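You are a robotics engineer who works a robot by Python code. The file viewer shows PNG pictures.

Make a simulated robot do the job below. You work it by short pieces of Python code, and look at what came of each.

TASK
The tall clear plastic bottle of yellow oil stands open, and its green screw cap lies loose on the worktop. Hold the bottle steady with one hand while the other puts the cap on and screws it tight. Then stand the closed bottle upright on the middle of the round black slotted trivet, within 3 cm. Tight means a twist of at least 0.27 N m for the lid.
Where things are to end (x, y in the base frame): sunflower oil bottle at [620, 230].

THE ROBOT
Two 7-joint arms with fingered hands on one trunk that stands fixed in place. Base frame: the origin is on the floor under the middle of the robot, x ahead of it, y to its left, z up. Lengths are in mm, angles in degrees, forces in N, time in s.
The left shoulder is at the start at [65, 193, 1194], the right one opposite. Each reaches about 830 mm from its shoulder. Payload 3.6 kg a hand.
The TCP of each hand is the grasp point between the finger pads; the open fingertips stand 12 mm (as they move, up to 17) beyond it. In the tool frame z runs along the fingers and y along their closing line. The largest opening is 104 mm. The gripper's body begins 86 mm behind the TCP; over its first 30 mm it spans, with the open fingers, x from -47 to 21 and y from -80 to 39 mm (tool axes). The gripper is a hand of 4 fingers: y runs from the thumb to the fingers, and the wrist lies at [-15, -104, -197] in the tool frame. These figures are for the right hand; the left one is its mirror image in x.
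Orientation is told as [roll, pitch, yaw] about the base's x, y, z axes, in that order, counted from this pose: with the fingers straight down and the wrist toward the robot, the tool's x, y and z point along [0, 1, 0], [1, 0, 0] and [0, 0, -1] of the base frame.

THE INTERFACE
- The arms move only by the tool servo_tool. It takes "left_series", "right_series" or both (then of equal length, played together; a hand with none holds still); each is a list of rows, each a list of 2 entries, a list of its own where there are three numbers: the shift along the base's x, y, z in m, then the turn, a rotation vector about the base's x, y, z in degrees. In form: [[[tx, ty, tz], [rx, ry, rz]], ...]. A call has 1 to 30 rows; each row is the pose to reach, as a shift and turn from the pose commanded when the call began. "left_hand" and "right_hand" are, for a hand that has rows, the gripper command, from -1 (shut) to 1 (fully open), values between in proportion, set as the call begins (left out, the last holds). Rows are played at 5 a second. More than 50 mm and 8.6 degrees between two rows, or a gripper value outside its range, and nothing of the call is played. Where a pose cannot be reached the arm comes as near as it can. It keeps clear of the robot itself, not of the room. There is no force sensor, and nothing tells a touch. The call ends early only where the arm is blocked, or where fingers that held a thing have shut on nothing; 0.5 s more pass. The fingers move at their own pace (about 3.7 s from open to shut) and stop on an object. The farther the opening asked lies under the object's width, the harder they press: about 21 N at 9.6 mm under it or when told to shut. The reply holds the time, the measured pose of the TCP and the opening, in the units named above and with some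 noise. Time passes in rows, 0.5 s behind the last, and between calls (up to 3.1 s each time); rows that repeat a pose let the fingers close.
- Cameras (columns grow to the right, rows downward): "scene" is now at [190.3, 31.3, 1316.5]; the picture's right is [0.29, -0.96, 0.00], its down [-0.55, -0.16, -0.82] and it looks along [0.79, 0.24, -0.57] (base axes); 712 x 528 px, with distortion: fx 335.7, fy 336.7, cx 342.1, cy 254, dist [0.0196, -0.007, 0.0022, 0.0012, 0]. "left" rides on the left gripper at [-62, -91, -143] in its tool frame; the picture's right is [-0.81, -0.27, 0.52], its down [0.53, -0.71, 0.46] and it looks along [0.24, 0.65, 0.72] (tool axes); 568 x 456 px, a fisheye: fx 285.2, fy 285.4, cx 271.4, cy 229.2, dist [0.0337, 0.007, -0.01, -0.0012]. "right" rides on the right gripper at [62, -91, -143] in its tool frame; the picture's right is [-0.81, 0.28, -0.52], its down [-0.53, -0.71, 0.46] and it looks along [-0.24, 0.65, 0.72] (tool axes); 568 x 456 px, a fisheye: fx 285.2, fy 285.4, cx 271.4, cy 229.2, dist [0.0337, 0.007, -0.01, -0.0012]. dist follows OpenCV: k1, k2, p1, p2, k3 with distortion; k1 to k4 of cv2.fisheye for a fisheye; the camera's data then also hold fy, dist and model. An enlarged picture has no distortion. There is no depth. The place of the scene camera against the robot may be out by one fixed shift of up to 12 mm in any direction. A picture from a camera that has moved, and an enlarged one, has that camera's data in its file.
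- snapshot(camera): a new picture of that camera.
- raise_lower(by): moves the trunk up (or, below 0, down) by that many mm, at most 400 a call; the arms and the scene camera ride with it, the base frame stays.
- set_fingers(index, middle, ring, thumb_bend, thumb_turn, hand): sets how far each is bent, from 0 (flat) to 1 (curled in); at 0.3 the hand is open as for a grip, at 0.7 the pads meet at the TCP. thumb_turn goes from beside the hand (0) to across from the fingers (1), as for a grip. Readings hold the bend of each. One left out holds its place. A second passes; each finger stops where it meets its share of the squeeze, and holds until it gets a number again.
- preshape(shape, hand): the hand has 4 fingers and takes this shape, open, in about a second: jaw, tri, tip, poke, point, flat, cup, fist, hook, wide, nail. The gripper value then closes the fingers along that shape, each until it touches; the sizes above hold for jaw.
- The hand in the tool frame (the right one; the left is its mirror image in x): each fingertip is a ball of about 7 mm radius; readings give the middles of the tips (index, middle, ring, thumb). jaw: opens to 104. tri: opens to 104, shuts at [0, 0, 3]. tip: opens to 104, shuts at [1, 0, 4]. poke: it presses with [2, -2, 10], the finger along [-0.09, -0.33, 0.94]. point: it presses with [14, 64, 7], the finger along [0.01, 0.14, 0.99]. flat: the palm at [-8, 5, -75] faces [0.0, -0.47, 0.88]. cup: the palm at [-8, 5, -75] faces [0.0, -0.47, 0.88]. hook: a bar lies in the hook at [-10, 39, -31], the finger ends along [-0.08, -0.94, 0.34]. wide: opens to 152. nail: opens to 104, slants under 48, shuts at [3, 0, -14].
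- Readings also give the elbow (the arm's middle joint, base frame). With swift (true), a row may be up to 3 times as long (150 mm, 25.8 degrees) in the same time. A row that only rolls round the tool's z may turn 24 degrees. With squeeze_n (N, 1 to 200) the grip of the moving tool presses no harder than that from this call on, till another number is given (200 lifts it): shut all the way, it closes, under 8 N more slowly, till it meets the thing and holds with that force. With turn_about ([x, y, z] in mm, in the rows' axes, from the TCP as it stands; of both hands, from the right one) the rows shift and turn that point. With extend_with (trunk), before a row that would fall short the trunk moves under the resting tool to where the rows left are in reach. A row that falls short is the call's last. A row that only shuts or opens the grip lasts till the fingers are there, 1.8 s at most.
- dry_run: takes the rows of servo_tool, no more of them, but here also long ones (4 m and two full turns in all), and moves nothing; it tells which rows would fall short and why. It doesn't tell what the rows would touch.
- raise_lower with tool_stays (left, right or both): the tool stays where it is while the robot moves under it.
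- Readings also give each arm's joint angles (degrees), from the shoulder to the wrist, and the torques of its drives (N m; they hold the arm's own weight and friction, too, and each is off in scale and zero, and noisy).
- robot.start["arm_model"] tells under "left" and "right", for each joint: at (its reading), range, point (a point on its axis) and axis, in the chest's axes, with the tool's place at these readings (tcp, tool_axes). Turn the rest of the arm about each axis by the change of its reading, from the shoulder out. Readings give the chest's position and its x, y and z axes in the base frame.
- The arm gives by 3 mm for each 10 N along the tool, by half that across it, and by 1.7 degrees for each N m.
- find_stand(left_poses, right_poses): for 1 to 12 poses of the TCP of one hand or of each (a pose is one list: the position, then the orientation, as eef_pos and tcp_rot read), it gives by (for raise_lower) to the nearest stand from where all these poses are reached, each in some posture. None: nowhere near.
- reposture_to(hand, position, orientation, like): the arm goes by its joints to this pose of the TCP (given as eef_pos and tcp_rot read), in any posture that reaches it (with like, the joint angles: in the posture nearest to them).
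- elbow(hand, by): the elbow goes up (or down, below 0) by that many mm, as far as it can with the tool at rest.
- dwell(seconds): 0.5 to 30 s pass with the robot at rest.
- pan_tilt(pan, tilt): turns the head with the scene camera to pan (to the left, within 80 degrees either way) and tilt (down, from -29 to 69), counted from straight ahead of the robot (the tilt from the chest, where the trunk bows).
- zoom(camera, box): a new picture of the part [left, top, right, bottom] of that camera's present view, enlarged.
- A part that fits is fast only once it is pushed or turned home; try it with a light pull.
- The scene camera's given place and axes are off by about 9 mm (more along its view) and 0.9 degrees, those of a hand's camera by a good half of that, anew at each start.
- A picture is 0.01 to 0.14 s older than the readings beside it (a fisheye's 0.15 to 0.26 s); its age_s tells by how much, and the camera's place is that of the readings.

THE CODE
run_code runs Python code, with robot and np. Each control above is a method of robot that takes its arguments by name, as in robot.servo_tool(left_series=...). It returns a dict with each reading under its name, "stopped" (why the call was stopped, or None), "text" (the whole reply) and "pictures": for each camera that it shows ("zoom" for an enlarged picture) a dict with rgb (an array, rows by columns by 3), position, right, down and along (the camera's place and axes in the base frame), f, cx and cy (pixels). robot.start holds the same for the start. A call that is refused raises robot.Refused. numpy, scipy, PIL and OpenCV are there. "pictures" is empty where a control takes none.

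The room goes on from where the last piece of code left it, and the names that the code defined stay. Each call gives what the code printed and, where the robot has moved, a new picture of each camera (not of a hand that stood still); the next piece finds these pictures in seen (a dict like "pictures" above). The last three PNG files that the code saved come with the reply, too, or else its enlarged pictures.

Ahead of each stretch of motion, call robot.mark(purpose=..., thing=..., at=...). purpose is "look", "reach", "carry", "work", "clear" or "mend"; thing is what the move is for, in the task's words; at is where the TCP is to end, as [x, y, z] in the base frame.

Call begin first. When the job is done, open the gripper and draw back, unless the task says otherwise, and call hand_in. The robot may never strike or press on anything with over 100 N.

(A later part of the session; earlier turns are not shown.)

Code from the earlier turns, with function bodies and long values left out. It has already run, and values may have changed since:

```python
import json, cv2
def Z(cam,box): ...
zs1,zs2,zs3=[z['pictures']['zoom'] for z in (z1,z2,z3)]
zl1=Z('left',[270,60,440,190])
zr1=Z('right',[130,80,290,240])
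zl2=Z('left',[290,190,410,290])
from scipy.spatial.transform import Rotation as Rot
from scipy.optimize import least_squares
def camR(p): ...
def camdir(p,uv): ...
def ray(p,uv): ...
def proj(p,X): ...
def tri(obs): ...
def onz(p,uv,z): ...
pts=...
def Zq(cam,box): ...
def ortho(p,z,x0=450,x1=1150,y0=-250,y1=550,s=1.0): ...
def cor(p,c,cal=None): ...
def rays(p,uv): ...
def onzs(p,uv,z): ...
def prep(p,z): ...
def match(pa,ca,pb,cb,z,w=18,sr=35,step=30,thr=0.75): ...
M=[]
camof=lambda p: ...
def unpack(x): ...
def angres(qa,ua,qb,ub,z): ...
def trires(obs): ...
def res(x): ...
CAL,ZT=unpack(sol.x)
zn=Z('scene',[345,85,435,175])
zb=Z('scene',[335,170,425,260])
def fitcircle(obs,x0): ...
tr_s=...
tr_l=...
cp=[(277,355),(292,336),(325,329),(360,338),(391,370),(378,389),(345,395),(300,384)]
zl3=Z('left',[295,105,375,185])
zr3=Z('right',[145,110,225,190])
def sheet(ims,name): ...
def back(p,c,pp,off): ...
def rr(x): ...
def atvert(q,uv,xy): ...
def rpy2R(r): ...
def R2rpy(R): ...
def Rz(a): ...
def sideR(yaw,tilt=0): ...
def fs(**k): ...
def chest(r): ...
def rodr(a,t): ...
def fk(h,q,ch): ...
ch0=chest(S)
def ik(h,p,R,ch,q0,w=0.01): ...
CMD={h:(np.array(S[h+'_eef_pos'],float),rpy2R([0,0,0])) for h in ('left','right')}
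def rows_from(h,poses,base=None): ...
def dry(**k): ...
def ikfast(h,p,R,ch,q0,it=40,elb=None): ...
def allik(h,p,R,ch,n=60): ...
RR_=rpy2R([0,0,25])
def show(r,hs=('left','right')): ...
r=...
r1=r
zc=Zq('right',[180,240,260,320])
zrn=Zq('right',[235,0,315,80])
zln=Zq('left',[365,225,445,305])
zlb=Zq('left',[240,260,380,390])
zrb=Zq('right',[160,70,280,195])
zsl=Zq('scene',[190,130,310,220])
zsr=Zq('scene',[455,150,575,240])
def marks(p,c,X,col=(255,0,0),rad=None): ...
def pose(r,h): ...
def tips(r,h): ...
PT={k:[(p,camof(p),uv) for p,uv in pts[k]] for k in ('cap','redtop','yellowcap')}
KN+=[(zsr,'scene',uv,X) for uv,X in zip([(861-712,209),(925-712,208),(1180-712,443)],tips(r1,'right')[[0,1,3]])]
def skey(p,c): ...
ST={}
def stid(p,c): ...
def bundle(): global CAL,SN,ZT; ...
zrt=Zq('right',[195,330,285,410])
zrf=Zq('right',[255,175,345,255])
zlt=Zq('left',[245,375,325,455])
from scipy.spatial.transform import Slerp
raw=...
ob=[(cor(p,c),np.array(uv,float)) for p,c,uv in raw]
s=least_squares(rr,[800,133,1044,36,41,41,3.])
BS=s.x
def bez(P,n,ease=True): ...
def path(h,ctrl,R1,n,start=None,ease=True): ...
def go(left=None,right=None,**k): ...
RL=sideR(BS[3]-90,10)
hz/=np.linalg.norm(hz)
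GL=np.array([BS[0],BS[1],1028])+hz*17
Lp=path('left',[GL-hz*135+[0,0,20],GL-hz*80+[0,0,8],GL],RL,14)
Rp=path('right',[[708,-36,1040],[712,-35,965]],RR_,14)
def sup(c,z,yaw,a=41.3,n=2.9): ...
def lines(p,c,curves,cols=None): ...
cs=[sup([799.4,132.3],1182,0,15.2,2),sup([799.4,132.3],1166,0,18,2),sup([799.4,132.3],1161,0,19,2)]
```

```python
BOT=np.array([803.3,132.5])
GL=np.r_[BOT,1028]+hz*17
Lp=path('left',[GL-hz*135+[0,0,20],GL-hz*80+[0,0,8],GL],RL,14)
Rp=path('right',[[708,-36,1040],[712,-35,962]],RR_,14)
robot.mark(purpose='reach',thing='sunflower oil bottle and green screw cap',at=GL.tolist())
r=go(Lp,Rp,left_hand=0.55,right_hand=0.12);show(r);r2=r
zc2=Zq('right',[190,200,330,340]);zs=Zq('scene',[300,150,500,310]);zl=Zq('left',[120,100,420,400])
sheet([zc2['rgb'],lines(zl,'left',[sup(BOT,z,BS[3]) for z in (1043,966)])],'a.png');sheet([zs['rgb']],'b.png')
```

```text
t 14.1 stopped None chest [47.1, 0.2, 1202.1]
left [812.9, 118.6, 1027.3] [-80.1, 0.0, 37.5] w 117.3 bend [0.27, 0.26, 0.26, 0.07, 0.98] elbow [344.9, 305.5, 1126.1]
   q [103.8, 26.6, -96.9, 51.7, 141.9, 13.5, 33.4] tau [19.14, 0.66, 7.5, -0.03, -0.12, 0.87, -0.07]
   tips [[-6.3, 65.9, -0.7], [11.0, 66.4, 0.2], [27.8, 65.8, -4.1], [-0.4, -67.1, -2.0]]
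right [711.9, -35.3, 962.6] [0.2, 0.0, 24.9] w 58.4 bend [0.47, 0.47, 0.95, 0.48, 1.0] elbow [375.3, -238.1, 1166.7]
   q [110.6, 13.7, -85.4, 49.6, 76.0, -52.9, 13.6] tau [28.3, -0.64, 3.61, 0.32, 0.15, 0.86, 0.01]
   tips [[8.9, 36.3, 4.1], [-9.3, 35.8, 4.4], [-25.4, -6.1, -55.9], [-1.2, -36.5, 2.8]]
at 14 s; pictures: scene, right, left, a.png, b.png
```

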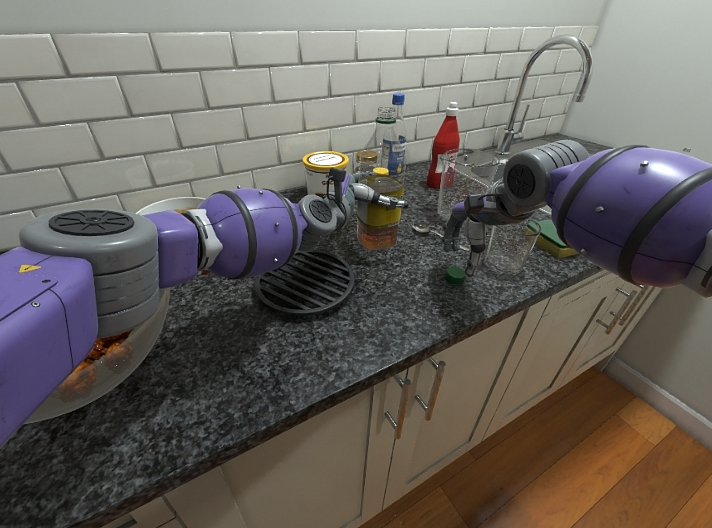

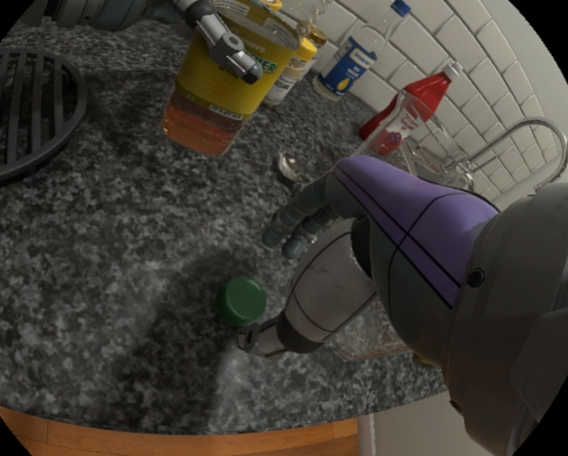

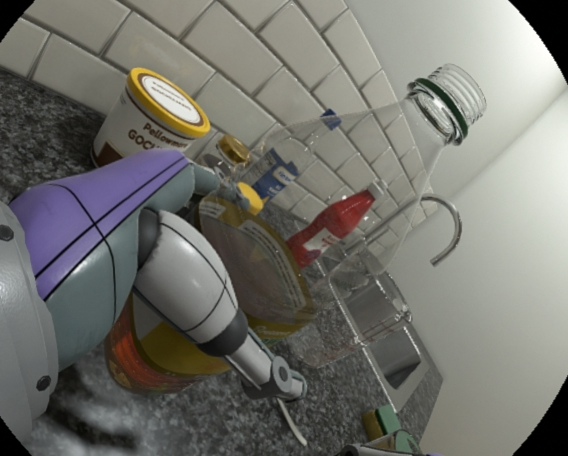

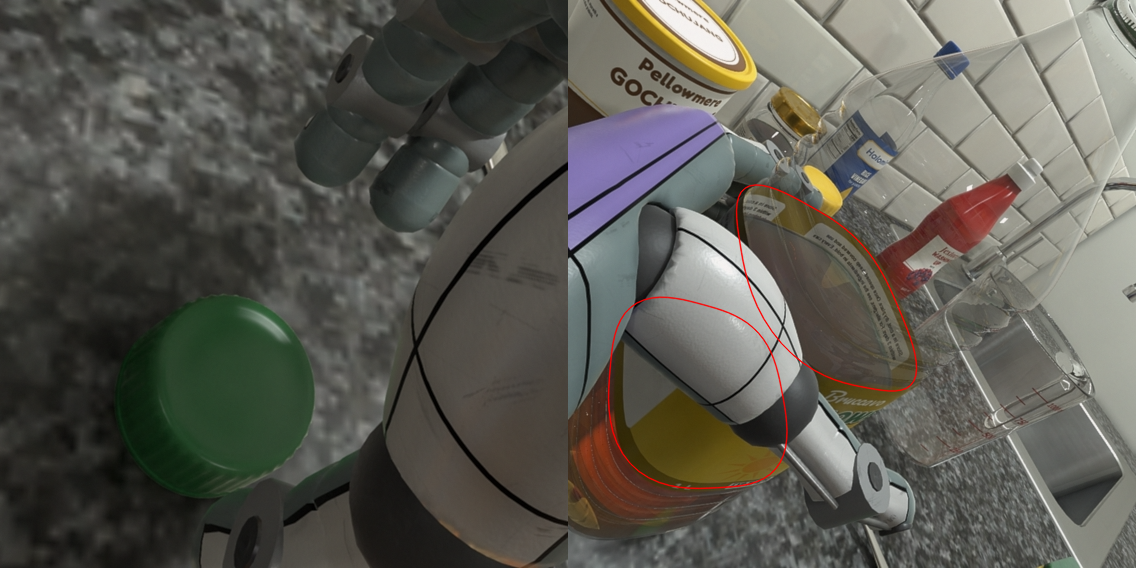

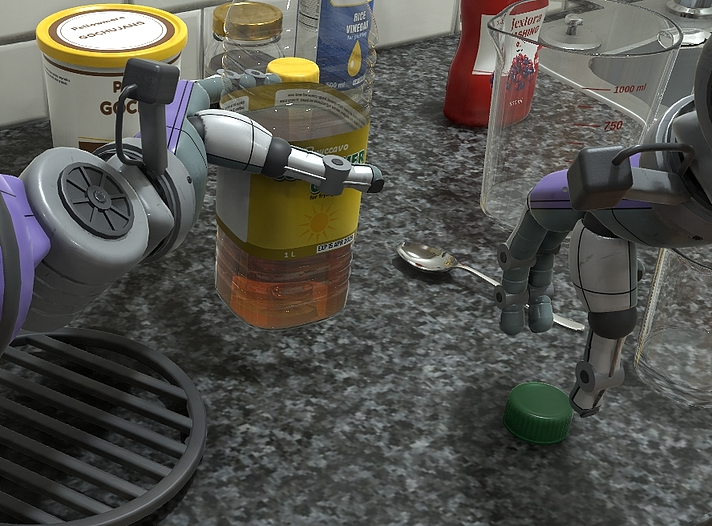

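```python
q=cor(zc2,'right')
print(onz(q,(243,385),928.5))
print(fitcircle([(q,[(228,294),(270,305),(303,345),(315,395),(300,445),(262,475),(200,450),(170,380),(180,325)]),(cor(zs2,'scene'),cp),(cor(zc,'right'),[(290,175),(345,193),(378,255),(360,318),(305,341),(240,312),(218,250),(240,195)])],[712,-35,928,17.5]))
cs=[sup([712,-35],z,0,18,2) for z in (927.5,910)]
zn_l0=Zq('left',[385,45,505,165]);zn_s0=Zq('scene',[345,85,435,175]);zb_r0=Zq('right',[140,10,310,180])
sheet([lines(zc2,'right',cs),lines(zn_l0,'left',[sup(BOT,1182,0,15.2,2),sup(BOT,1166,0,18,2),sup(BOT,1161,0,19,2)]),lines(zb_r0,'right',[sup(BOT,z,BS[3]) for z in (1043,966,916)])],'a.png')
```

```text
[712.27 -37.4  928.5 ]
(array([713.81, -36.33, 927.38,  16.92]), np.float64(2.4372022615015076))
at 14 s; pictures: a.png
```

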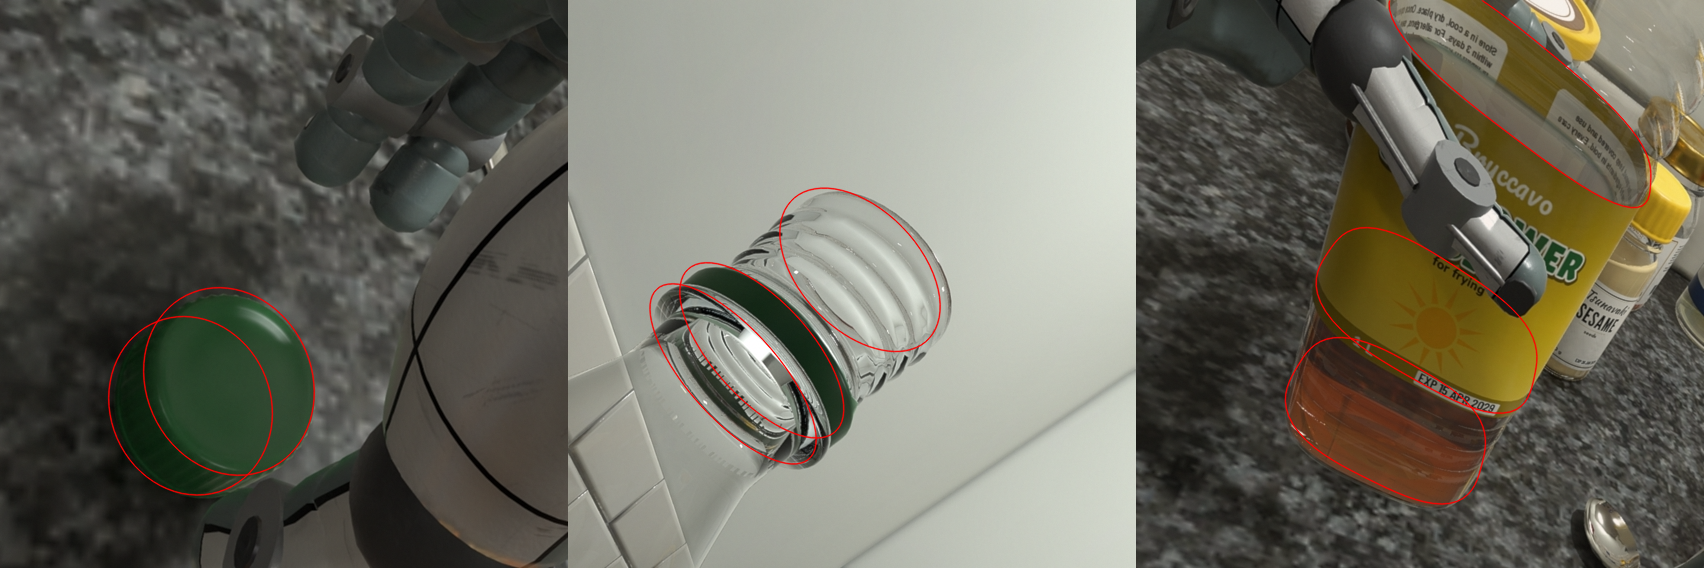

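```python
GC=np.array([712.4,-36,923.8])
robot.mark(purpose='reach',thing='green screw cap',at=GC.tolist())
r=go([CMD['left']]*6,path('right',[GC],RR_,6),left_hand=-1);show(r)
r=go(None,[CMD['right']],right_hand=-1);show(r);r3=r
zc3=Zq('right',[200,220,330,350]);zn_l1=Zq('left',[385,45,505,165]);zn_s1=Zq('scene',[345,85,435,175]);zb_r1=Zq('right',[140,10,310,180]);zs=Zq('scene',[420,240,500,300])
sheet([lines(zc3,'right',[sup(GC,z,0,17.7,2) for z in (927.5,910)]),zn_l1['rgb'],lines(zb_r1,'right',[sup(BOT,z,BS[3]) for z in (1043,966,916)])],'a.png')
sheet([zs['rgb'],(zn_s0['rgb']//2+zn_s1['rgb']//2)],'b.png')
```

```text
t 15.8 stopped None chest [47.3, 0.5, 1202.1]
left [813.6, 120.9, 1027.7] [-80.1, 0.0, 37.5] w 97.6 bend [0.29, 0.42, 0.42, 0.33, 0.97] elbow [349.6, 305.7, 1130.1]
   q [103.8, 26.7, -96.9, 51.8, 141.9, 13.5, 33.4] tau [17.82, -0.96, 8.11, 0.2, -0.28, 0.47, -0.03]
   tips [[-5.7, 61.3, 2.3], [11.1, 43.5, 3.8], [26.5, 43.6, -0.1], [-0.3, -61.8, 0.7]]
right [714.1, -35.0, 923.3] [0.2, 0.0, 24.9] w 58.4 bend [0.47, 0.47, 0.95, 0.48, 1.0] elbow [371.9, -232.3, 1145.7]
   q [106.8, 12.6, -85.4, 47.1, 74.4, -49.4, 12.5] tau [27.63, -0.61, 2.95, 0.75, 0.01, 0.87, 0.07]
   tips [[8.9, 36.3, 4.1], [-9.3, 35.8, 4.4], [-25.4, -6.1, -55.9], [-1.2, -36.5, 2.8]]
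t 17.7 stopped None chest [47.0, 0.3, 1202.1]
left [813.1, 120.5, 1028.0] [-80.0, 0.1, 37.6] w 87.0 bend [0.34, 0.43, 0.42, 0.35, 0.99] elbow [349.6, 305.7, 1130.1]
   q [103.9, 26.7, -97.1, 51.9, 142.2, 13.7, 33.4] tau [18.05, 0.56, 8.19, -1.04, -0.24, 0.84, -0.04]
   tips [[-5.3, 53.0, 4.0], [11.8, 42.2, 3.6], [26.5, 43.6, -0.1], [1.1, -47.6, 4.5]]
right [713.7, -35.0, 923.5] [0.2, 0.0, 24.9] w 24.9 bend [0.61, 0.61, 0.98, 0.57, 1.0] elbow [371.9, -232.3, 1145.7]
   q [106.8, 12.6, -85.4, 47.1, 74.4, -49.4, 12.5] tau [27.9, -0.42, 3.15, 0.72, 0.06, 0.81, 0.01]
   tips [[8.6, 18.0, 3.8], [-9.1, 18.6, 3.9], [-25.2, -6.9, -59.8], [0.1, -23.4, 2.8]]
at 18 s; pictures: scene, right, left, a.png, b.png
```

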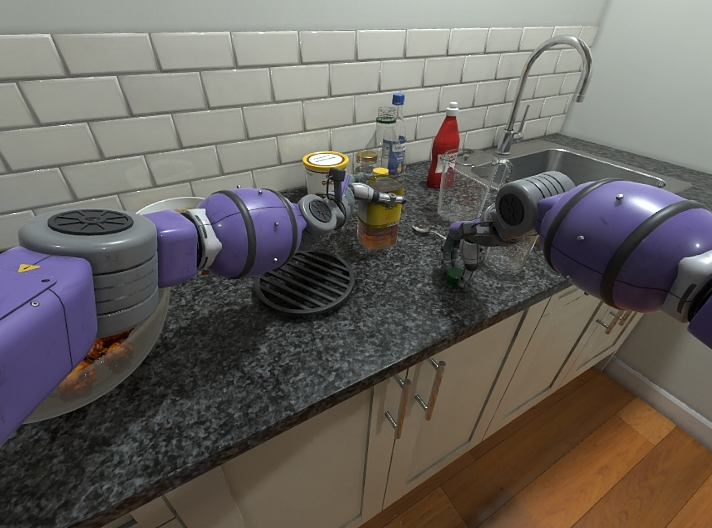

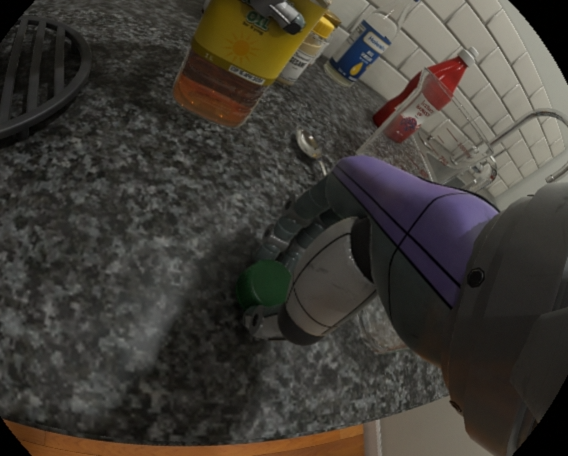

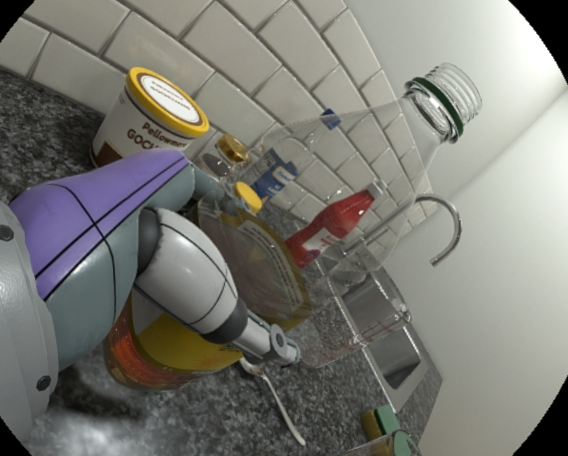

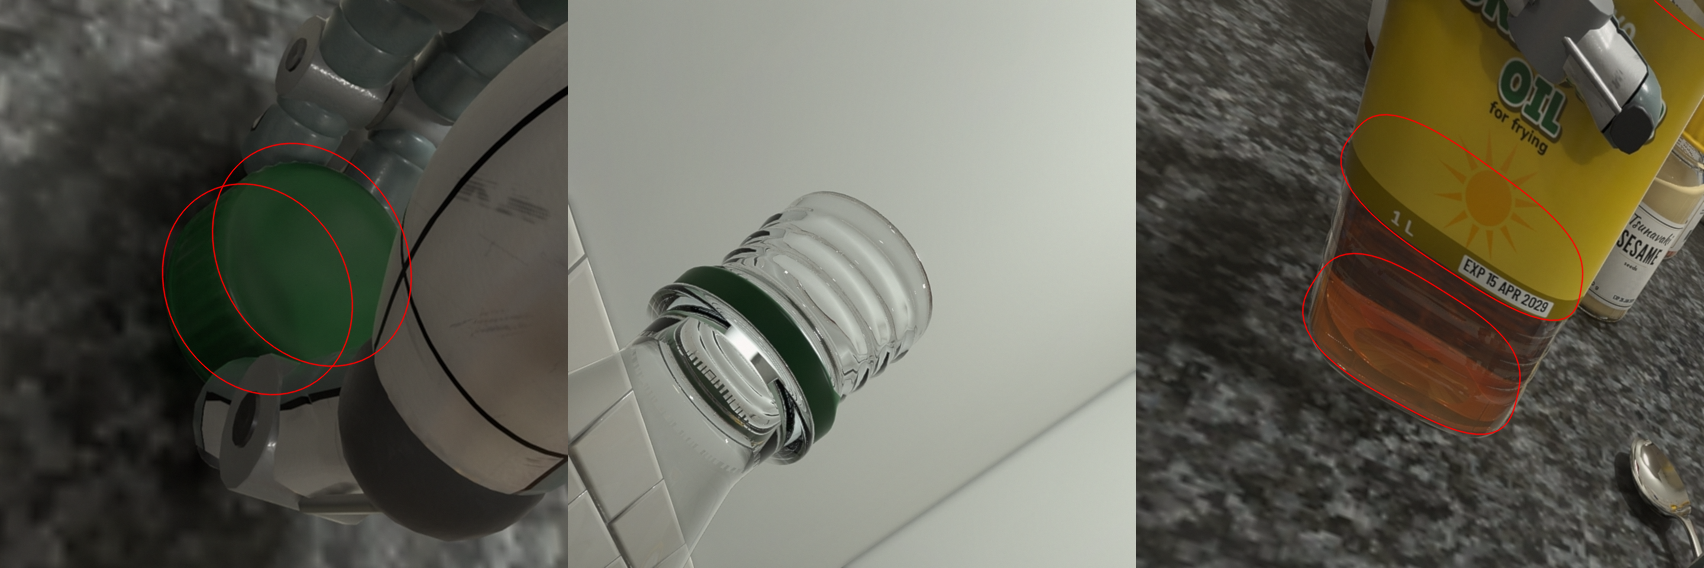

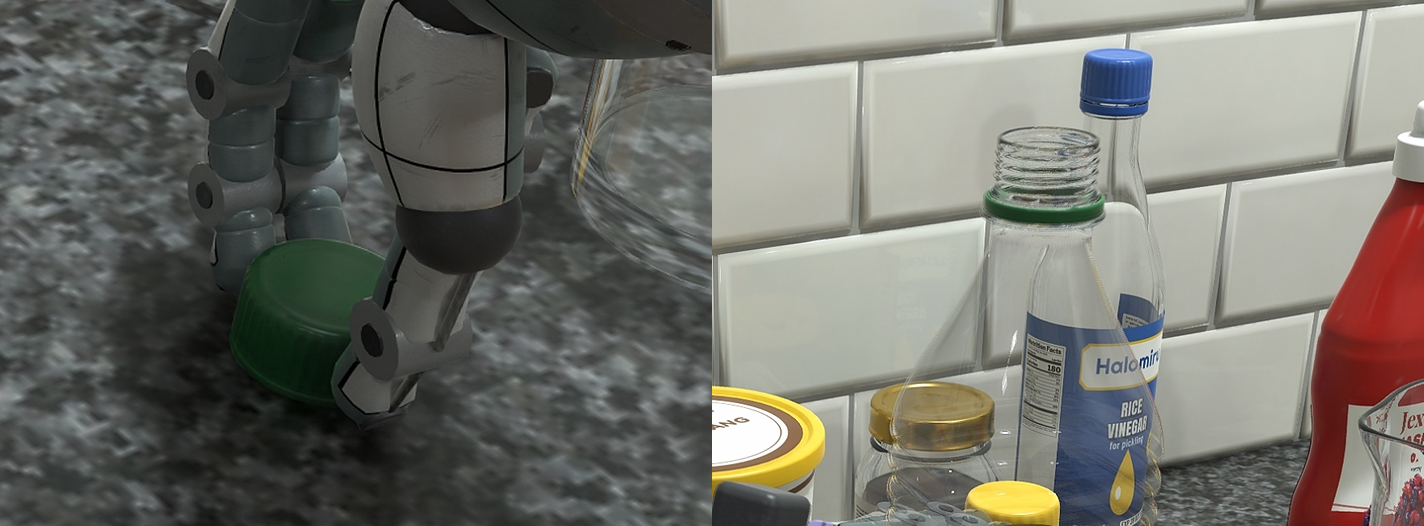

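```python
r=robot.snapshot(camera='left');print(r.keys());print(r['text'])
zf=Zq('scene',[335,165,415,225]);zf2=Zq('left',[170,140,270,240])
sheet([zf['rgb']],'a.png');sheet([zf2['rgb']],'b.png')
```

```text
dict_keys(['stopped', 'text', 'taken', 'pictures'])
taken
at 18 s; pictures: a.png, b.png
```

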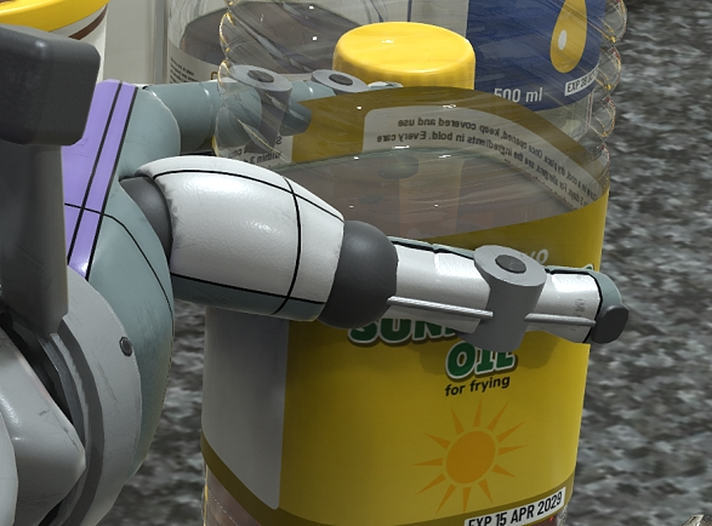

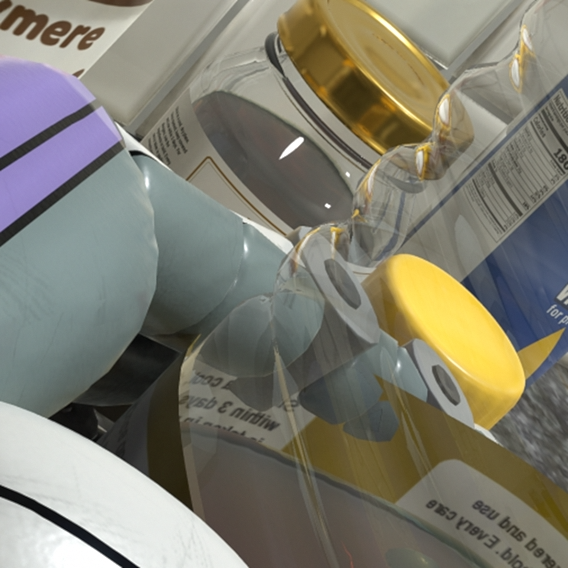

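```python
WORK=np.array([572.,72.])
robot.mark(purpose='carry',thing='sunflower oil bottle and green screw cap',at=[583,59,1028])
Lp=path('left',[GL+[0,0,28],GL+[-6,-2,32]],RL,10)
Rp=path('right',[GC+[0,0,110],[650,-65,1140]],rpy2R([0,0,35]),10)
r=go(Lp,Rp);show(r);r4=r
zc4=Zq('right',[200,220,330,350]);zn_l2=Zq('left',[385,45,505,165]);zs=Zq('scene',[310,80,470,270])
def zat(cam,X,half,pic=None):
    p=pic or robot.snapshot(camera=cam)['pictures'][cam]
    u,v=proj(cor(p,cam),X)[0];H,W=p['rgb'].shape[:2]
    u=np.clip(u,half,W-half);v=np.clip(v,half,H-half)
    return Zq(cam,[int(u-half),int(v-half),int(u+half),int(v+half)])
zs2_=zat('scene',r['right_eef_pos'],35)
sheet([zc4['rgb'],zn_l2['rgb']//2+zn_l1['rgb']//2],'a.png');sheet([zs['rgb'],zs2_['rgb']],'b.png')
```

```text
t 20.1 stopped None chest [47.6, 0.4, 1202.6]
left [808.5, 116.6, 1059.3] [-79.9, 0.0, 37.6] w 85.6 bend [0.35, 0.43, 0.41, 0.36, 0.99] elbow [350.1, 320.3, 1162.5]
   q [111.1, 28.8, -105.5, 58.3, 153.7, 16.6, 29.2] tau [22.43, -0.36, 11.92, -2.08, -0.39, 1.37, 0.09]
   tips [[-4.9, 51.7, 3.9], [11.4, 42.1, 5.4], [27.3, 44.7, -0.3], [0.0, -46.6, 3.7]]
right [650.4, -64.7, 1139.4] [-0.2, -0.1, 34.9] w 25.0 bend [0.61, 0.61, 1.0, 0.58, 1.0] elbow [353.1, -303.5, 1249.1]
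   q [125.3, 25.9, -78.2, 68.2, 86.5, -71.1, 8.5] tau [26.38, -0.83, 3.98, -0.95, 0.22, 0.77, 0.04]
   tips [[8.6, 18.0, 3.8], [-9.7, 18.9, 5.0], [-25.0, -6.0, -65.9], [0.1, -23.4, 2.8]]
at 20 s; pictures: scene, right, left, a.png, b.png
```

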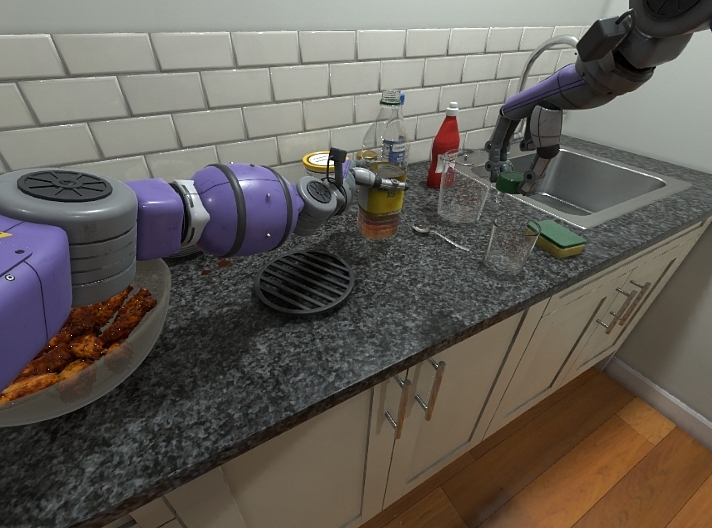

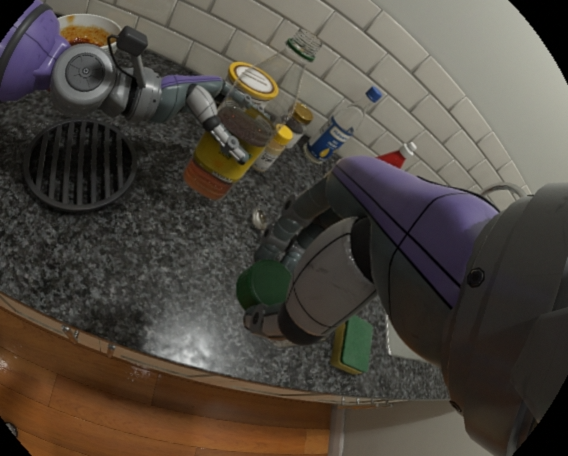

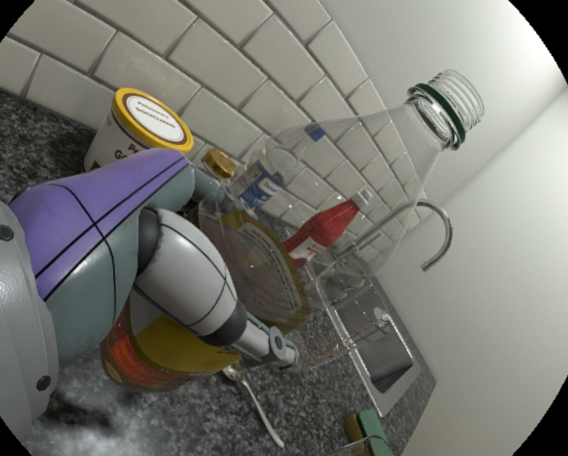

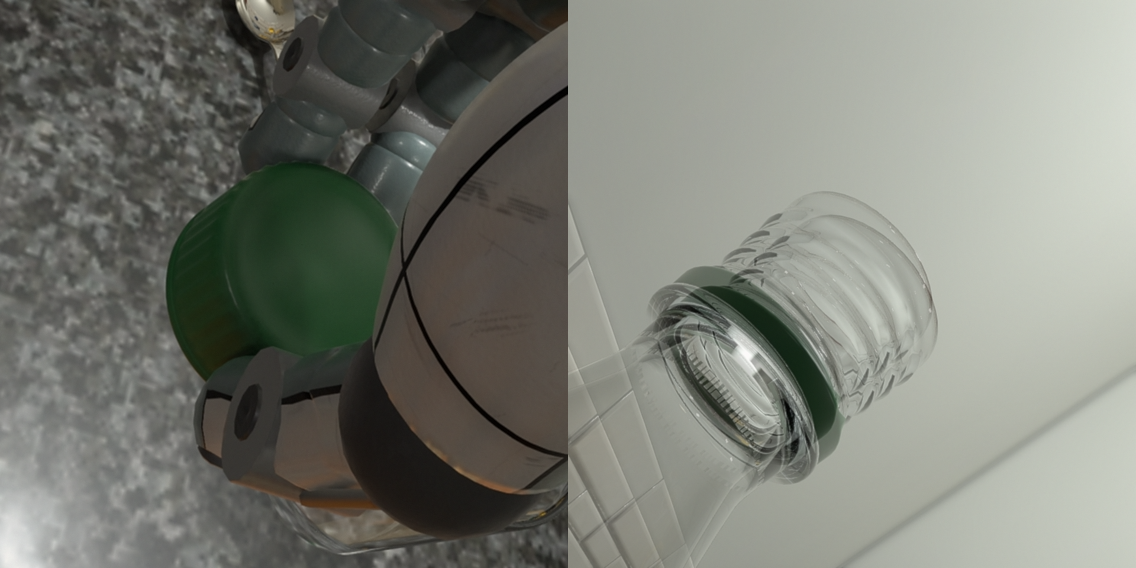

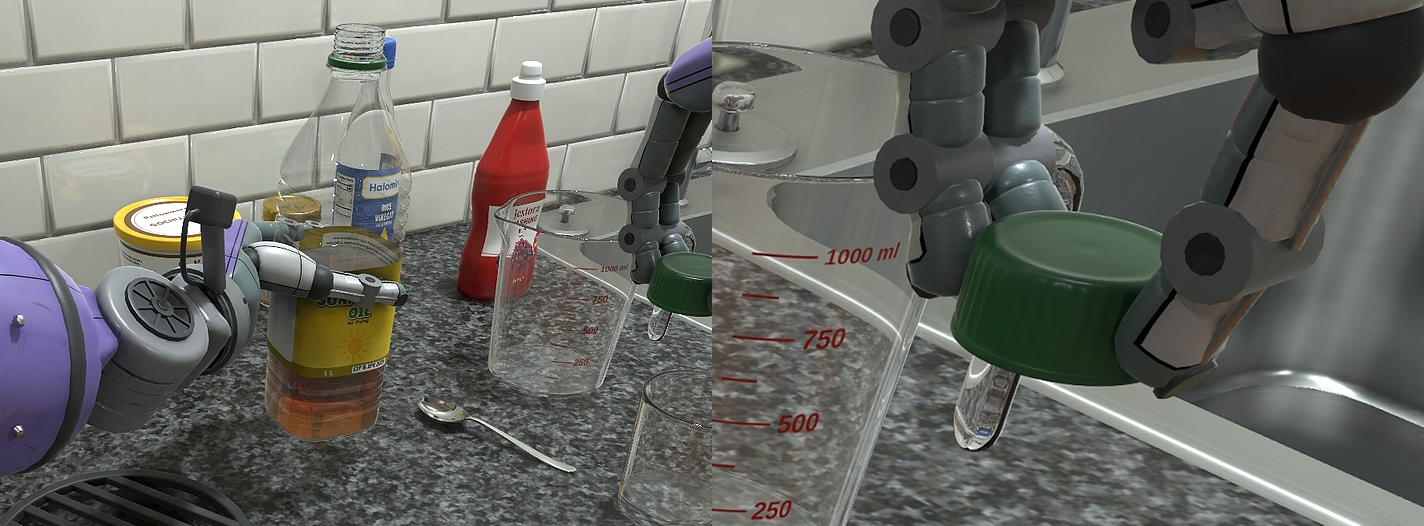

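```python
RW=sideR(-48,10);hw=np.array([np.cos(np.radians(-48)),np.sin(np.radians(-48)),0])
WORK=np.array([566.,74.])
GW=np.r_[WORK,1028]+hw*16
Lp=path('left',[[700,60,1066],GW+[10,0,40],GW+[0,0,45],GW],RW,20)
for y0 in (85,95,100):
    Rp=path('right',[[630,-55,1270],[580,40,1290],[566,74,1270],[566,76,1218]],rpy2R([0,0,y0]),20)
    print(y0,dry(left=Lp,right=Rp)[:300])
    st=[(np.r_[WORK,1182],rpy2R([0,0,y])) for y in (y0,70,40,10,-20,-30,-40,-50,-60)]
    print('  ',dry(left=Lp+[Lp[-1]]*9,right=Rp+st)[:400])
print(np.c_[[p for p,_ in Lp],[p for p,_ in Rp]].round())
```

```text
85 left hand would fall short: row 10, 11, 12, 13, 14, 15, 16, 17 (row 10: joint 3, 5 at its end (1 is at the shoulder); short by 11.0 mm and 1.0 degrees; another posture of the arm reaches the last pose; with extend_with the robot looks for a place from which the rows are in reach)
left fingertips at 
   left hand would fall short: row 10, 11, 12, 13, 14, 15, 16, 17 (row 10: joint 3, 5 at its end (1 is at the shoulder); short by 11.0 mm and 1.0 degrees; another posture of the arm reaches the last pose; with extend_with the robot looks for a place from which the rows are in reach)
left fingertips at the last pose, as now bent (base frame): [[619.0, 93.0, 1032.0], [610.0, 88.0, 1016.0], [607.0, 96.0
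95 left hand would fall short: row 10, 11, 12, 13, 14, 15, 16, 17 (row 10: joint 3, 5 at its end (1 is at the shoulder); short by 11.0 mm and 1.0 degrees; another posture of the arm reaches the last pose; with extend_with the robot looks for a place from which the rows are in reach)
left fingertips at 
   left hand would fall short: row 10, 11, 12, 13, 14, 15, 16, 17 (row 10: joint 3, 5 at its end (1 is at the shoulder); short by 11.0 mm and 1.0 degrees; another posture of the arm reaches the last pose; with extend_with the robot looks for a place from which the rows are in reach)
left fingertips at the last pose, as now bent (base frame): [[619.0, 93.0, 1032.0], [610.0, 88.0, 1016.0], [607.0, 96.0
100 left hand would fall short: row 10, 11, 12, 13, 14, 15, 16, 17 (row 10: joint 3, 5 at its end (1 is at the shoulder); short by 11.0 mm and 1.0 degrees; another posture of the arm reaches the last pose; with extend_with the robot looks for a place from which the rows are in reach)
left fingertips at 
   left hand would fall short: row 10, 11, 12, 13, 14, 15, 16, 17 (row 10: joint 3, 5 at its end (1 is at the shoulder); short by 11.0 mm and 1.0 degrees; another posture of the arm reaches the last pose; with extend_with the robot looks for a place from which the rows are in reach)
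left fingertips at the last pose, as now bent (base frame): [[619.0, 93.0, 1032.0], [610.0, 88.0, 1016.0], [607.0, 96.0
[[ 804.  115. 1060.  649.  -65. 1144.]
 [ 798.  112. 1061.  648.  -64. 1150.]
 [ 790.  108. 1061.  647.  -63. 1159.]
 [ 780.  104. 1061.  644.  -61. 1170.]
 [ 768.   99. 1062.  641.  -57. 1183.]
 [ 753.   93. 1063.  637.  -53. 1197.]
 [ 737.   88. 1063.  632.  -46. 1211.]
 [ 720.   83. 1064.  626.  -37. 1226.]
 [ 702.   78. 1065.  619.  -26. 1239.]
 [ 683.   74. 1065.  611.  -13. 1251.]
 [ 665.   70. 1066.  603.    2. 1260.]
 [ 646.   68. 1066.  594.   18. 1266.]
 [ 628.   65. 1066.  586.   34. 1267.]
 [ 612.   64. 1065.  578.   48. 1265.]
 [ 597.   63. 1062.  572.   61. 1258.]
 [ 585.   62. 1057.  569.   69. 1248.]
 [ 579.   62. 1047.  567.   73. 1237.]
 [ 577.   62. 1038.  566.   75. 1228.]
 [ 577.   62. 1032.  566.   76. 1222.]
 [ 577.   62. 1028.  566.   76. 1218.]]
at 20 s; pictures: scene
```

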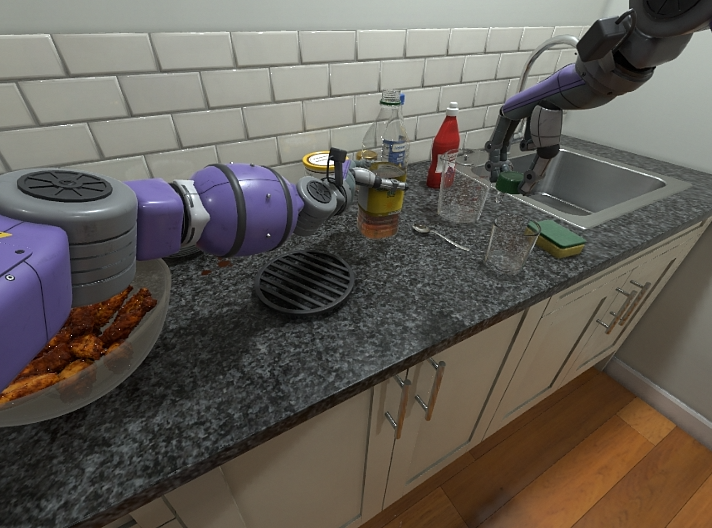

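```python
def dry2(**k): return ' | '.join(l[:170] for l in dry(**k).split('\n') if 'fingertips' not in l)
def ikel(h,p,R,ch,q0,ez):
    def f(q):
        pp,RR,P,_=fk(h,q,ch);return np.r_[pp-p,np.degrees(Rot.from_matrix(RR@R.T).as_rotvec())*5,(P[3][2]-ez)*.1]
    s=least_squares(f,q0);return s.x
for i in (0,6,10,14,19):
    print(Lp[i][0].round(),[ikel('left',*Lp[i],ch0,np.array(r4['left_joint angles']),ez).round().astype(int).tolist() for ez in (1080,1120,1160,1200)])
for yaw in (-20,-30,-40,-60,-70):
    RW=sideR(yaw,10);hw=np.array([np.cos(np.radians(yaw)),np.sin(np.radians(yaw)),0]);GW=np.r_[WORK,1028]+hw*16
    for dz in (0,-15):
        Lp_=path('left',[[700,60,1062+dz],GW+[10,0,35+dz],GW+[0,0,40+dz],GW],RW,20)
        print(yaw,dz,dry2(left=Lp_))
```

```text
[ 804.  115. 1060.] [[90, 27, -60, 60, 194, 16, -48], [100, 30, -82, 60, 173, 15, -9], [111, 30, -104, 60, 157, 18, 25], [121, 26, -126, 60, 149, 23, 52]]
[ 737.   88. 1063.] [[88, 36, -68, 85, 177, 32, -24], [99, 39, -84, 85, 172, 33, -7], [110, 38, -101, 85, 168, 35, 9], [120, 35, -117, 85, 165, 37, 25]]
[ 665.   70. 1066.] [[86, 43, -72, 106, 173, 47, -18], [98, 45, -87, 106, 171, 49, -6], [109, 44, -102, 106, 170, 50, 6], [120, 41, -116, 106, 169, 52, 17]]
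[ 597.   63. 1062.] [[85, 48, -76, 121, 168, 60, -14], [97, 49, -90, 121, 168, 62, -4], [109, 48, -105, 121, 168, 64, 6], [121, 44, -118, 121, 168, 66, 16]]
[ 577.   62. 1028.] [[85, 48, -85, 123, 161, 63, -6], [98, 48, -100, 123, 161, 66, 4], [111, 45, -114, 123, 162, 69, 14], [121, 41, -127, 123, 163, 72, 23]]
-20 0 left hand would fall short: row 6, 7, 8, 9, 10, 11, 12, 13, 14, 15, 16, 17, 18, 19, 20 (row 6: joint 3, 5 at its end (1 is at the shoulder); short by 16.0 mm and 3.0 degr
-20 -15 left hand would fall short: row 6, 7, 8, 9, 10, 11, 12, 13, 14, 15 (row 6: joint 3, 5 at its end (1 is at the shoulder); short by 15.0 mm and 3.0 degrees; another posture
-30 0 left hand would fall short: row 6, 7, 8, 9, 10, 11, 12, 13, 14, 15, 16, 17, 18 (row 6: joint 3, 5 at its end (1 is at the shoulder); short by 8.0 mm and 1.0 degrees; anot
-30 -15 left hand would fall short: row 7, 8, 9, 10, 11, 12, 13, 14, 15, 16 (row 7: joint 3, 5 at its end (1 is at the shoulder); short by 16.0 mm and 2.0 degrees; another postur
-40 0 left hand would fall short: row 8, 9, 10, 11, 12, 13, 14, 15, 16, 17, 18 (row 8: joint 3, 5 at its end (1 is at the shoulder); short by 18.0 mm and 2.0 degrees; another p
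-40 -15 left hand would fall short: row 8, 9, 10, 11, 12, 13, 14, 15, 16 (row 8: joint 3, 5 at its end (1 is at the shoulder); short by 9.0 mm and 1.0 degrees; another posture of
-60 0 every row is in reach
-60 -15 every row is in reach
-70 0 every row is in reach
-70 -15 every row is in reach
at 20 s; pictures: scene
```

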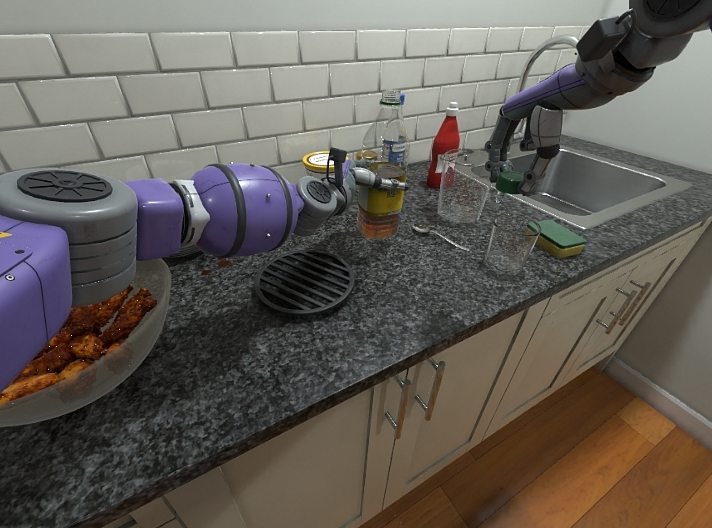

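```python
def hv(y): return np.array([np.cos(np.radians(y)),np.sin(np.radians(y)),0])
TRV=np.array([617.,228.])
for yaw in (-62,-70):
    RW=sideR(yaw,10);GW=np.r_[WORK,1028]+hv(yaw)*16
    Lp_=path('left',[[700,55,1052],GW+[10,0,22],GW+[0,0,28],GW],RW,12)
    print([ikel('left',*Lp_[i],ch0,np.array(r4['left_joint angles']),1160).round().astype(int).tolist() for i in (3,5,7,9,11)])
    for y2 in (-30,-40,-50):
        GT=np.r_[TRV,1048]+hv(y2)*16
        Lt=path('left',[GW+[0,0,50],GT+[0,0,35],GT],sideR(y2,10),12,start=Lp_[-1])
        qq=ikel('left',*Lt[-1],ch0,np.array(r4['left_joint angles']),1160)
        print(yaw,y2,dry2(left=Lp_+Lt),[int(ikel('left',*Lt[i],ch0,np.array(r4['left_joint angles']),1160)[4]) for i in (3,5,7,9,11)],fk('left',qq,ch0)[2][[3,5]].round().tolist())
for y0 in (90,100,110):
    Rp=path('right',[[630,-55,1270],[580,40,1280],[566,74,1260],[566,76,1218]],rpy2R([0,0,y0]),20)
    st=[(np.r_[WORK,1182],rpy2R([0,0,y])) for y in (y0,70,40,10,-20,-30,-40,-50,-60)]
    print(y0,dry2(right=Rp+st))
```

```text
[[110, 37, -103, 80, 162, 27, 15], [110, 43, -103, 96, 163, 35, 12], [109, 49, -105, 110, 161, 41, 11], [109, 53, -107, 119, 158, 45, 11], [110, 53, -112, 119, 153, 46, 16]]
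-62 -30 left hand would fall short: row 19, 20, 21, 22, 23, 24 (row 19: joint 3, 5 at its end (1 is at the shoulder); short by 22.0 mm and 4.0 degrees; another posture of the arm [163, 167, 168, 168, 167] [[244.0, 448.0, 1160.0], [408.0, 228.0, 1067.0]]
-62 -40 every row is in reach [162, 165, 166, 164, 162] [[222.0, 462.0, 1160.0], [411.0, 264.0, 1067.0]]
-62 -50 every row is in reach [161, 163, 163, 159, 155] [[206.0, 471.0, 1160.0], [421.0, 299.0, 1067.0]]
[[110, 38, -103, 79, 159, 24, 18], [109, 44, -103, 94, 159, 28, 15], [109, 51, -104, 107, 157, 31, 14], [109, 55, -106, 115, 153, 33, 15], [109, 55, -110, 115, 145, 33, 22]]
-70 -30 left hand would fall short: row 20, 21, 22, 23, 24 (row 20: joint 3, 5 at its end (1 is at the shoulder); short by 9.0 mm and 2.0 degrees; another posture of the arm reac [161, 165, 167, 167, 167] [[244.0, 448.0, 1160.0], [408.0, 228.0, 1067.0]]
-70 -40 every row is in reach [159, 164, 165, 164, 162] [[222.0, 462.0, 1160.0], [411.0, 264.0, 1067.0]]
-70 -50 every row is in reach [158, 161, 162, 159, 155] [[206.0, 471.0, 1160.0], [421.0, 299.0, 1067.0]]
90 every row is in reach
100 every row is in reach
110 right hand would fall short: row 13, 14, 15, 16, 17, 18, 19, 20, 21 (row 13: the arm is stretched; short by 9.0 mm and 3.0 degrees; another posture of the arm reaches the
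at 20 s; pictures: scene
```

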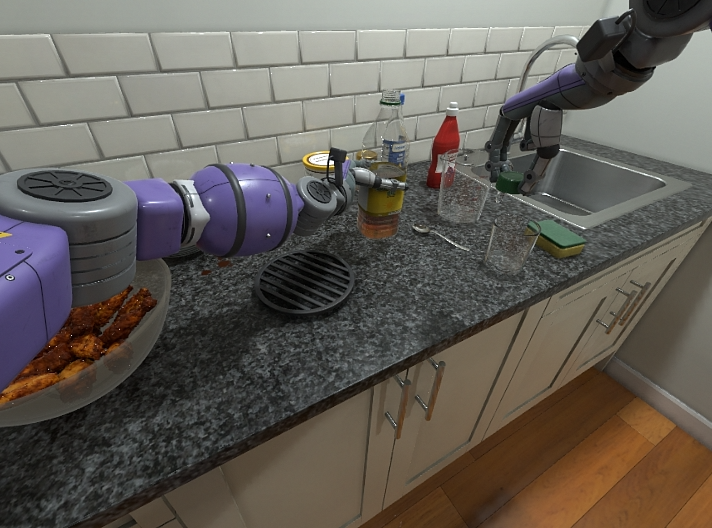

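```python
RW=sideR(-68,10);GW=np.r_[WORK,1027.8]+hv(-68)*16
Lp=path('left',[[700,50,1060],GW+[10,-5,30],GW+[0,0,34],GW],RW,18);Lp+=[Lp[-1]]*2
Rp=path('right',[[625,-65,1280],[575,20,1290],[566,74,1270],[566,76,1216]],rpy2R([0,0,95]),20)
print(dry2(left=Lp,right=Rp))
gap=[(np.linalg.norm((a[0]-b[0])[:2]).round(),(b[0][2]-14-(a[0][2]+155)).round()) for a,b in zip(Lp,Rp)];print(np.array(gap).T)
assert all(h>90 or v>15 for h,v in gap) and 'every row' in dry2(left=Lp,right=Rp)
robot.mark(purpose='carry',thing='sunflower oil bottle and green screw cap',at=GW.tolist())
r=go(Lp,Rp);show(r);r5=r
def three():
    a=Zq('left',[400,0,550,150]);b=Zq('right',[170,220,320,370]);c=zat('scene',np.r_[WORK,1190],42)
    sheet([a['rgb'],b['rgb']],'a.png');sheet([c['rgb']],'b.png');return a,b,c
A5,B5,C5=three()
```

```text
every row is in reach
[[237. 230. 221. 210. 196. 181. 163. 145. 124. 103.  81.  59.  39.  21.   8.   9.  14.  17.  18.  18.]
 [-85. -78. -69. -58. -44. -30. -14.   2.  16.  28.  37.  42.  43.  41.  38.  37.  34.  30.  23.  19.]]
t 24.6 stopped None chest [46.8, 0.1, 1202.3]
left [571.4, 59.4, 1028.2] [-79.8, 0.0, 21.8] w 85.9 bend [0.35, 0.43, 0.41, 0.35, 0.99] elbow [268.9, 427.9, 1169.0]
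   q [112.7, 54.2, -114.5, 116.2, 146.7, 36.6, 22.2] tau [13.17, -0.81, 11.26, 1.32, -0.68, 0.71, -0.01]
   tips [[-5.3, 51.7, 4.4], [11.4, 42.1, 5.4], [27.3, 44.7, -0.3], [0.8, -47.7, 4.1]]
right [566.2, 74.9, 1216.4] [-0.1, 0.0, 95.2] w 25.0 bend [0.61, 0.61, 1.0, 0.58, 1.0] elbow [356.1, -154.3, 1297.5]
   q [134.0, -1.8, -72.0, 31.7, 116.4, -93.1, -52.2] tau [24.94, 0.58, 2.15, -0.34, 0.7, 0.49, 0.01]
   tips [[8.6, 18.0, 3.8], [-9.7, 18.9, 5.0], [-25.0, -6.0, -65.9], [0.1, -23.4, 2.8]]
at 25 s; pictures: scene, right, left, a.png, b.png
```

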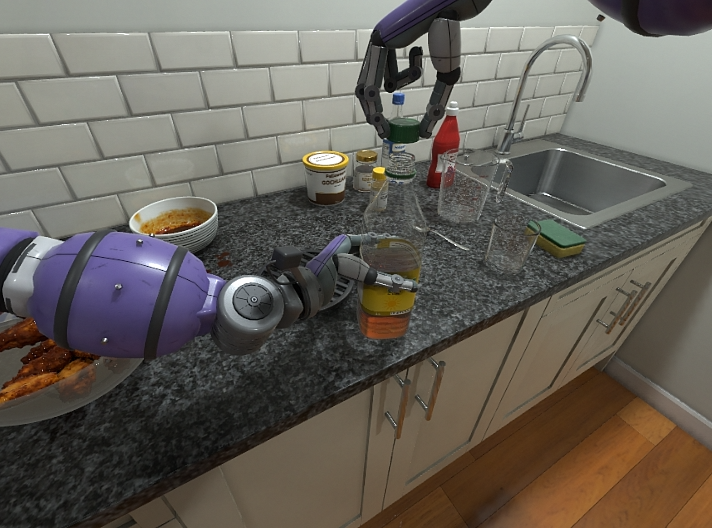

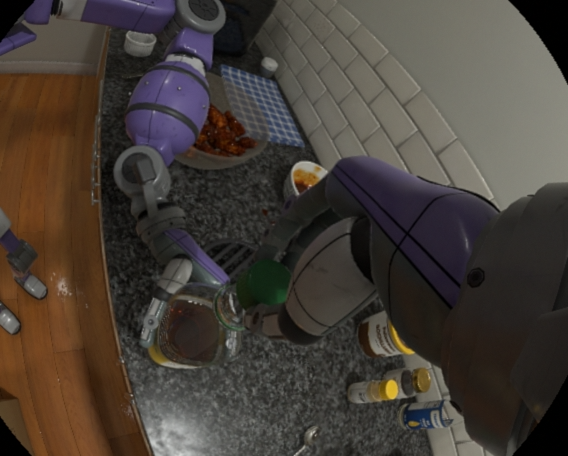

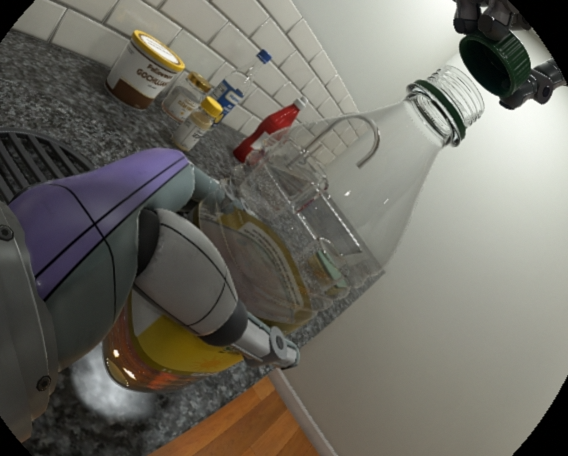

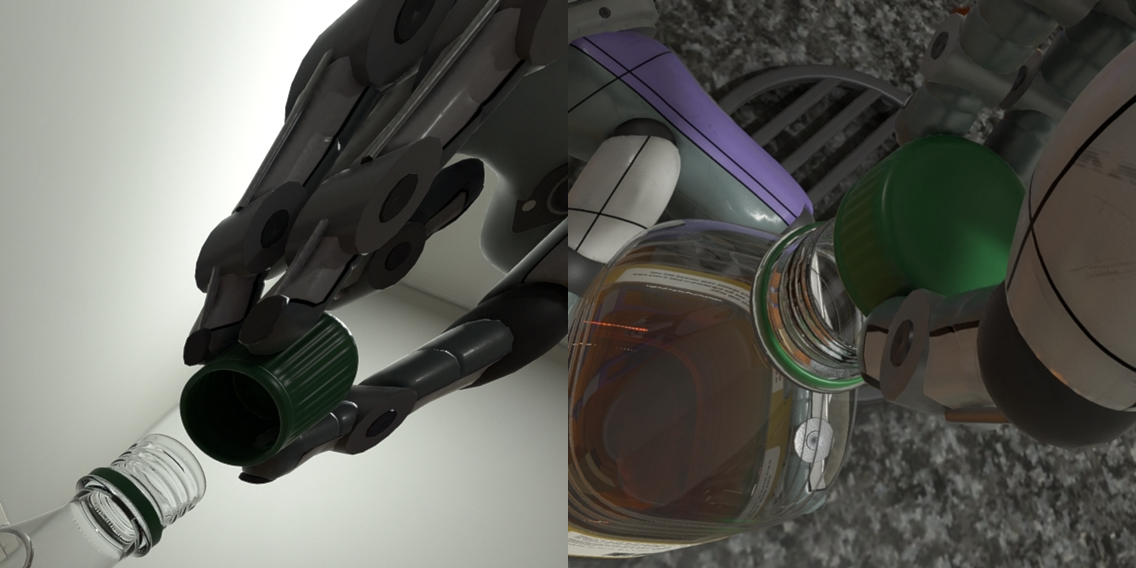

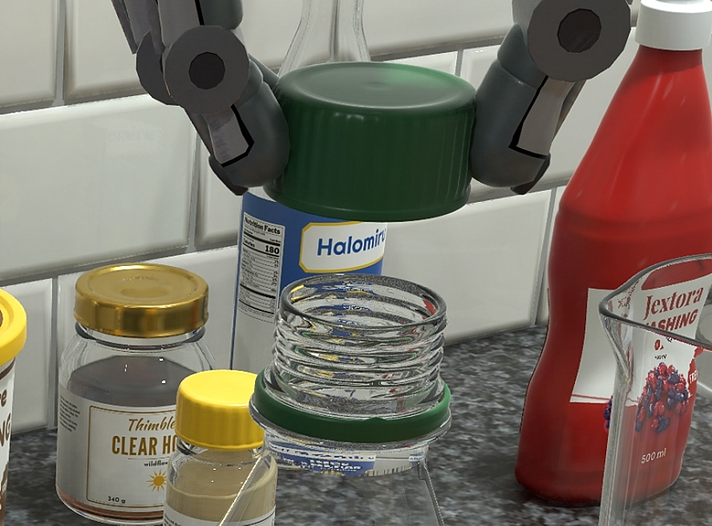

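```python
def virt(ps,c,T,mm=80,N=560):
    qs=[cor(p,c) for p in ps];o=qs[0]['position'];a=np.array(T,float)-o;D=np.linalg.norm(a);a/=D
    rt=np.cross(a,[0,0,1.]);rt/=np.linalg.norm(rt);dn=np.cross(a,rt);f=N*D/mm
    v=dict(position=o,right=rt,down=dn,along=a,f=f,cx=N/2,cy=N/2)
    U,Vv=np.meshgrid(np.arange(N),np.arange(N));X=o+D*rays(v,np.c_[U.ravel(),Vv.ravel()])
    im=np.zeros((N,N,3),np.uint8)
    for q in qs[::-1]:
        uv=proj(q,X).astype(np.float32);H,W=q['rgb'].shape[:2]
        ok=((uv>=1).all(1)&(uv[:,0]<W-2)&(uv[:,1]<H-2)).reshape(N,N)
        w=cv2.remap(q['rgb'],uv[:,0].reshape(N,N),uv[:,1].reshape(N,N),cv2.INTER_CUBIC);im[ok]=w[ok]
    v['rgb']=(255*(im/255.)**0.7).astype(np.uint8);return v
def views(T,mm=80,name='a.png'):
    out=[]
    for c,half in (('scene',42),('left',52),('right',62)):
        full=robot.snapshot(camera=c)['pictures'][c]
        out.append(virt([zat(c,T,half*mm/80,full),full],c,T,mm))
    sheet([v['rgb'] for v in out],name);return out
W5=views([566,73,1190])
```

```text
at 25 s; pictures: a.png
```

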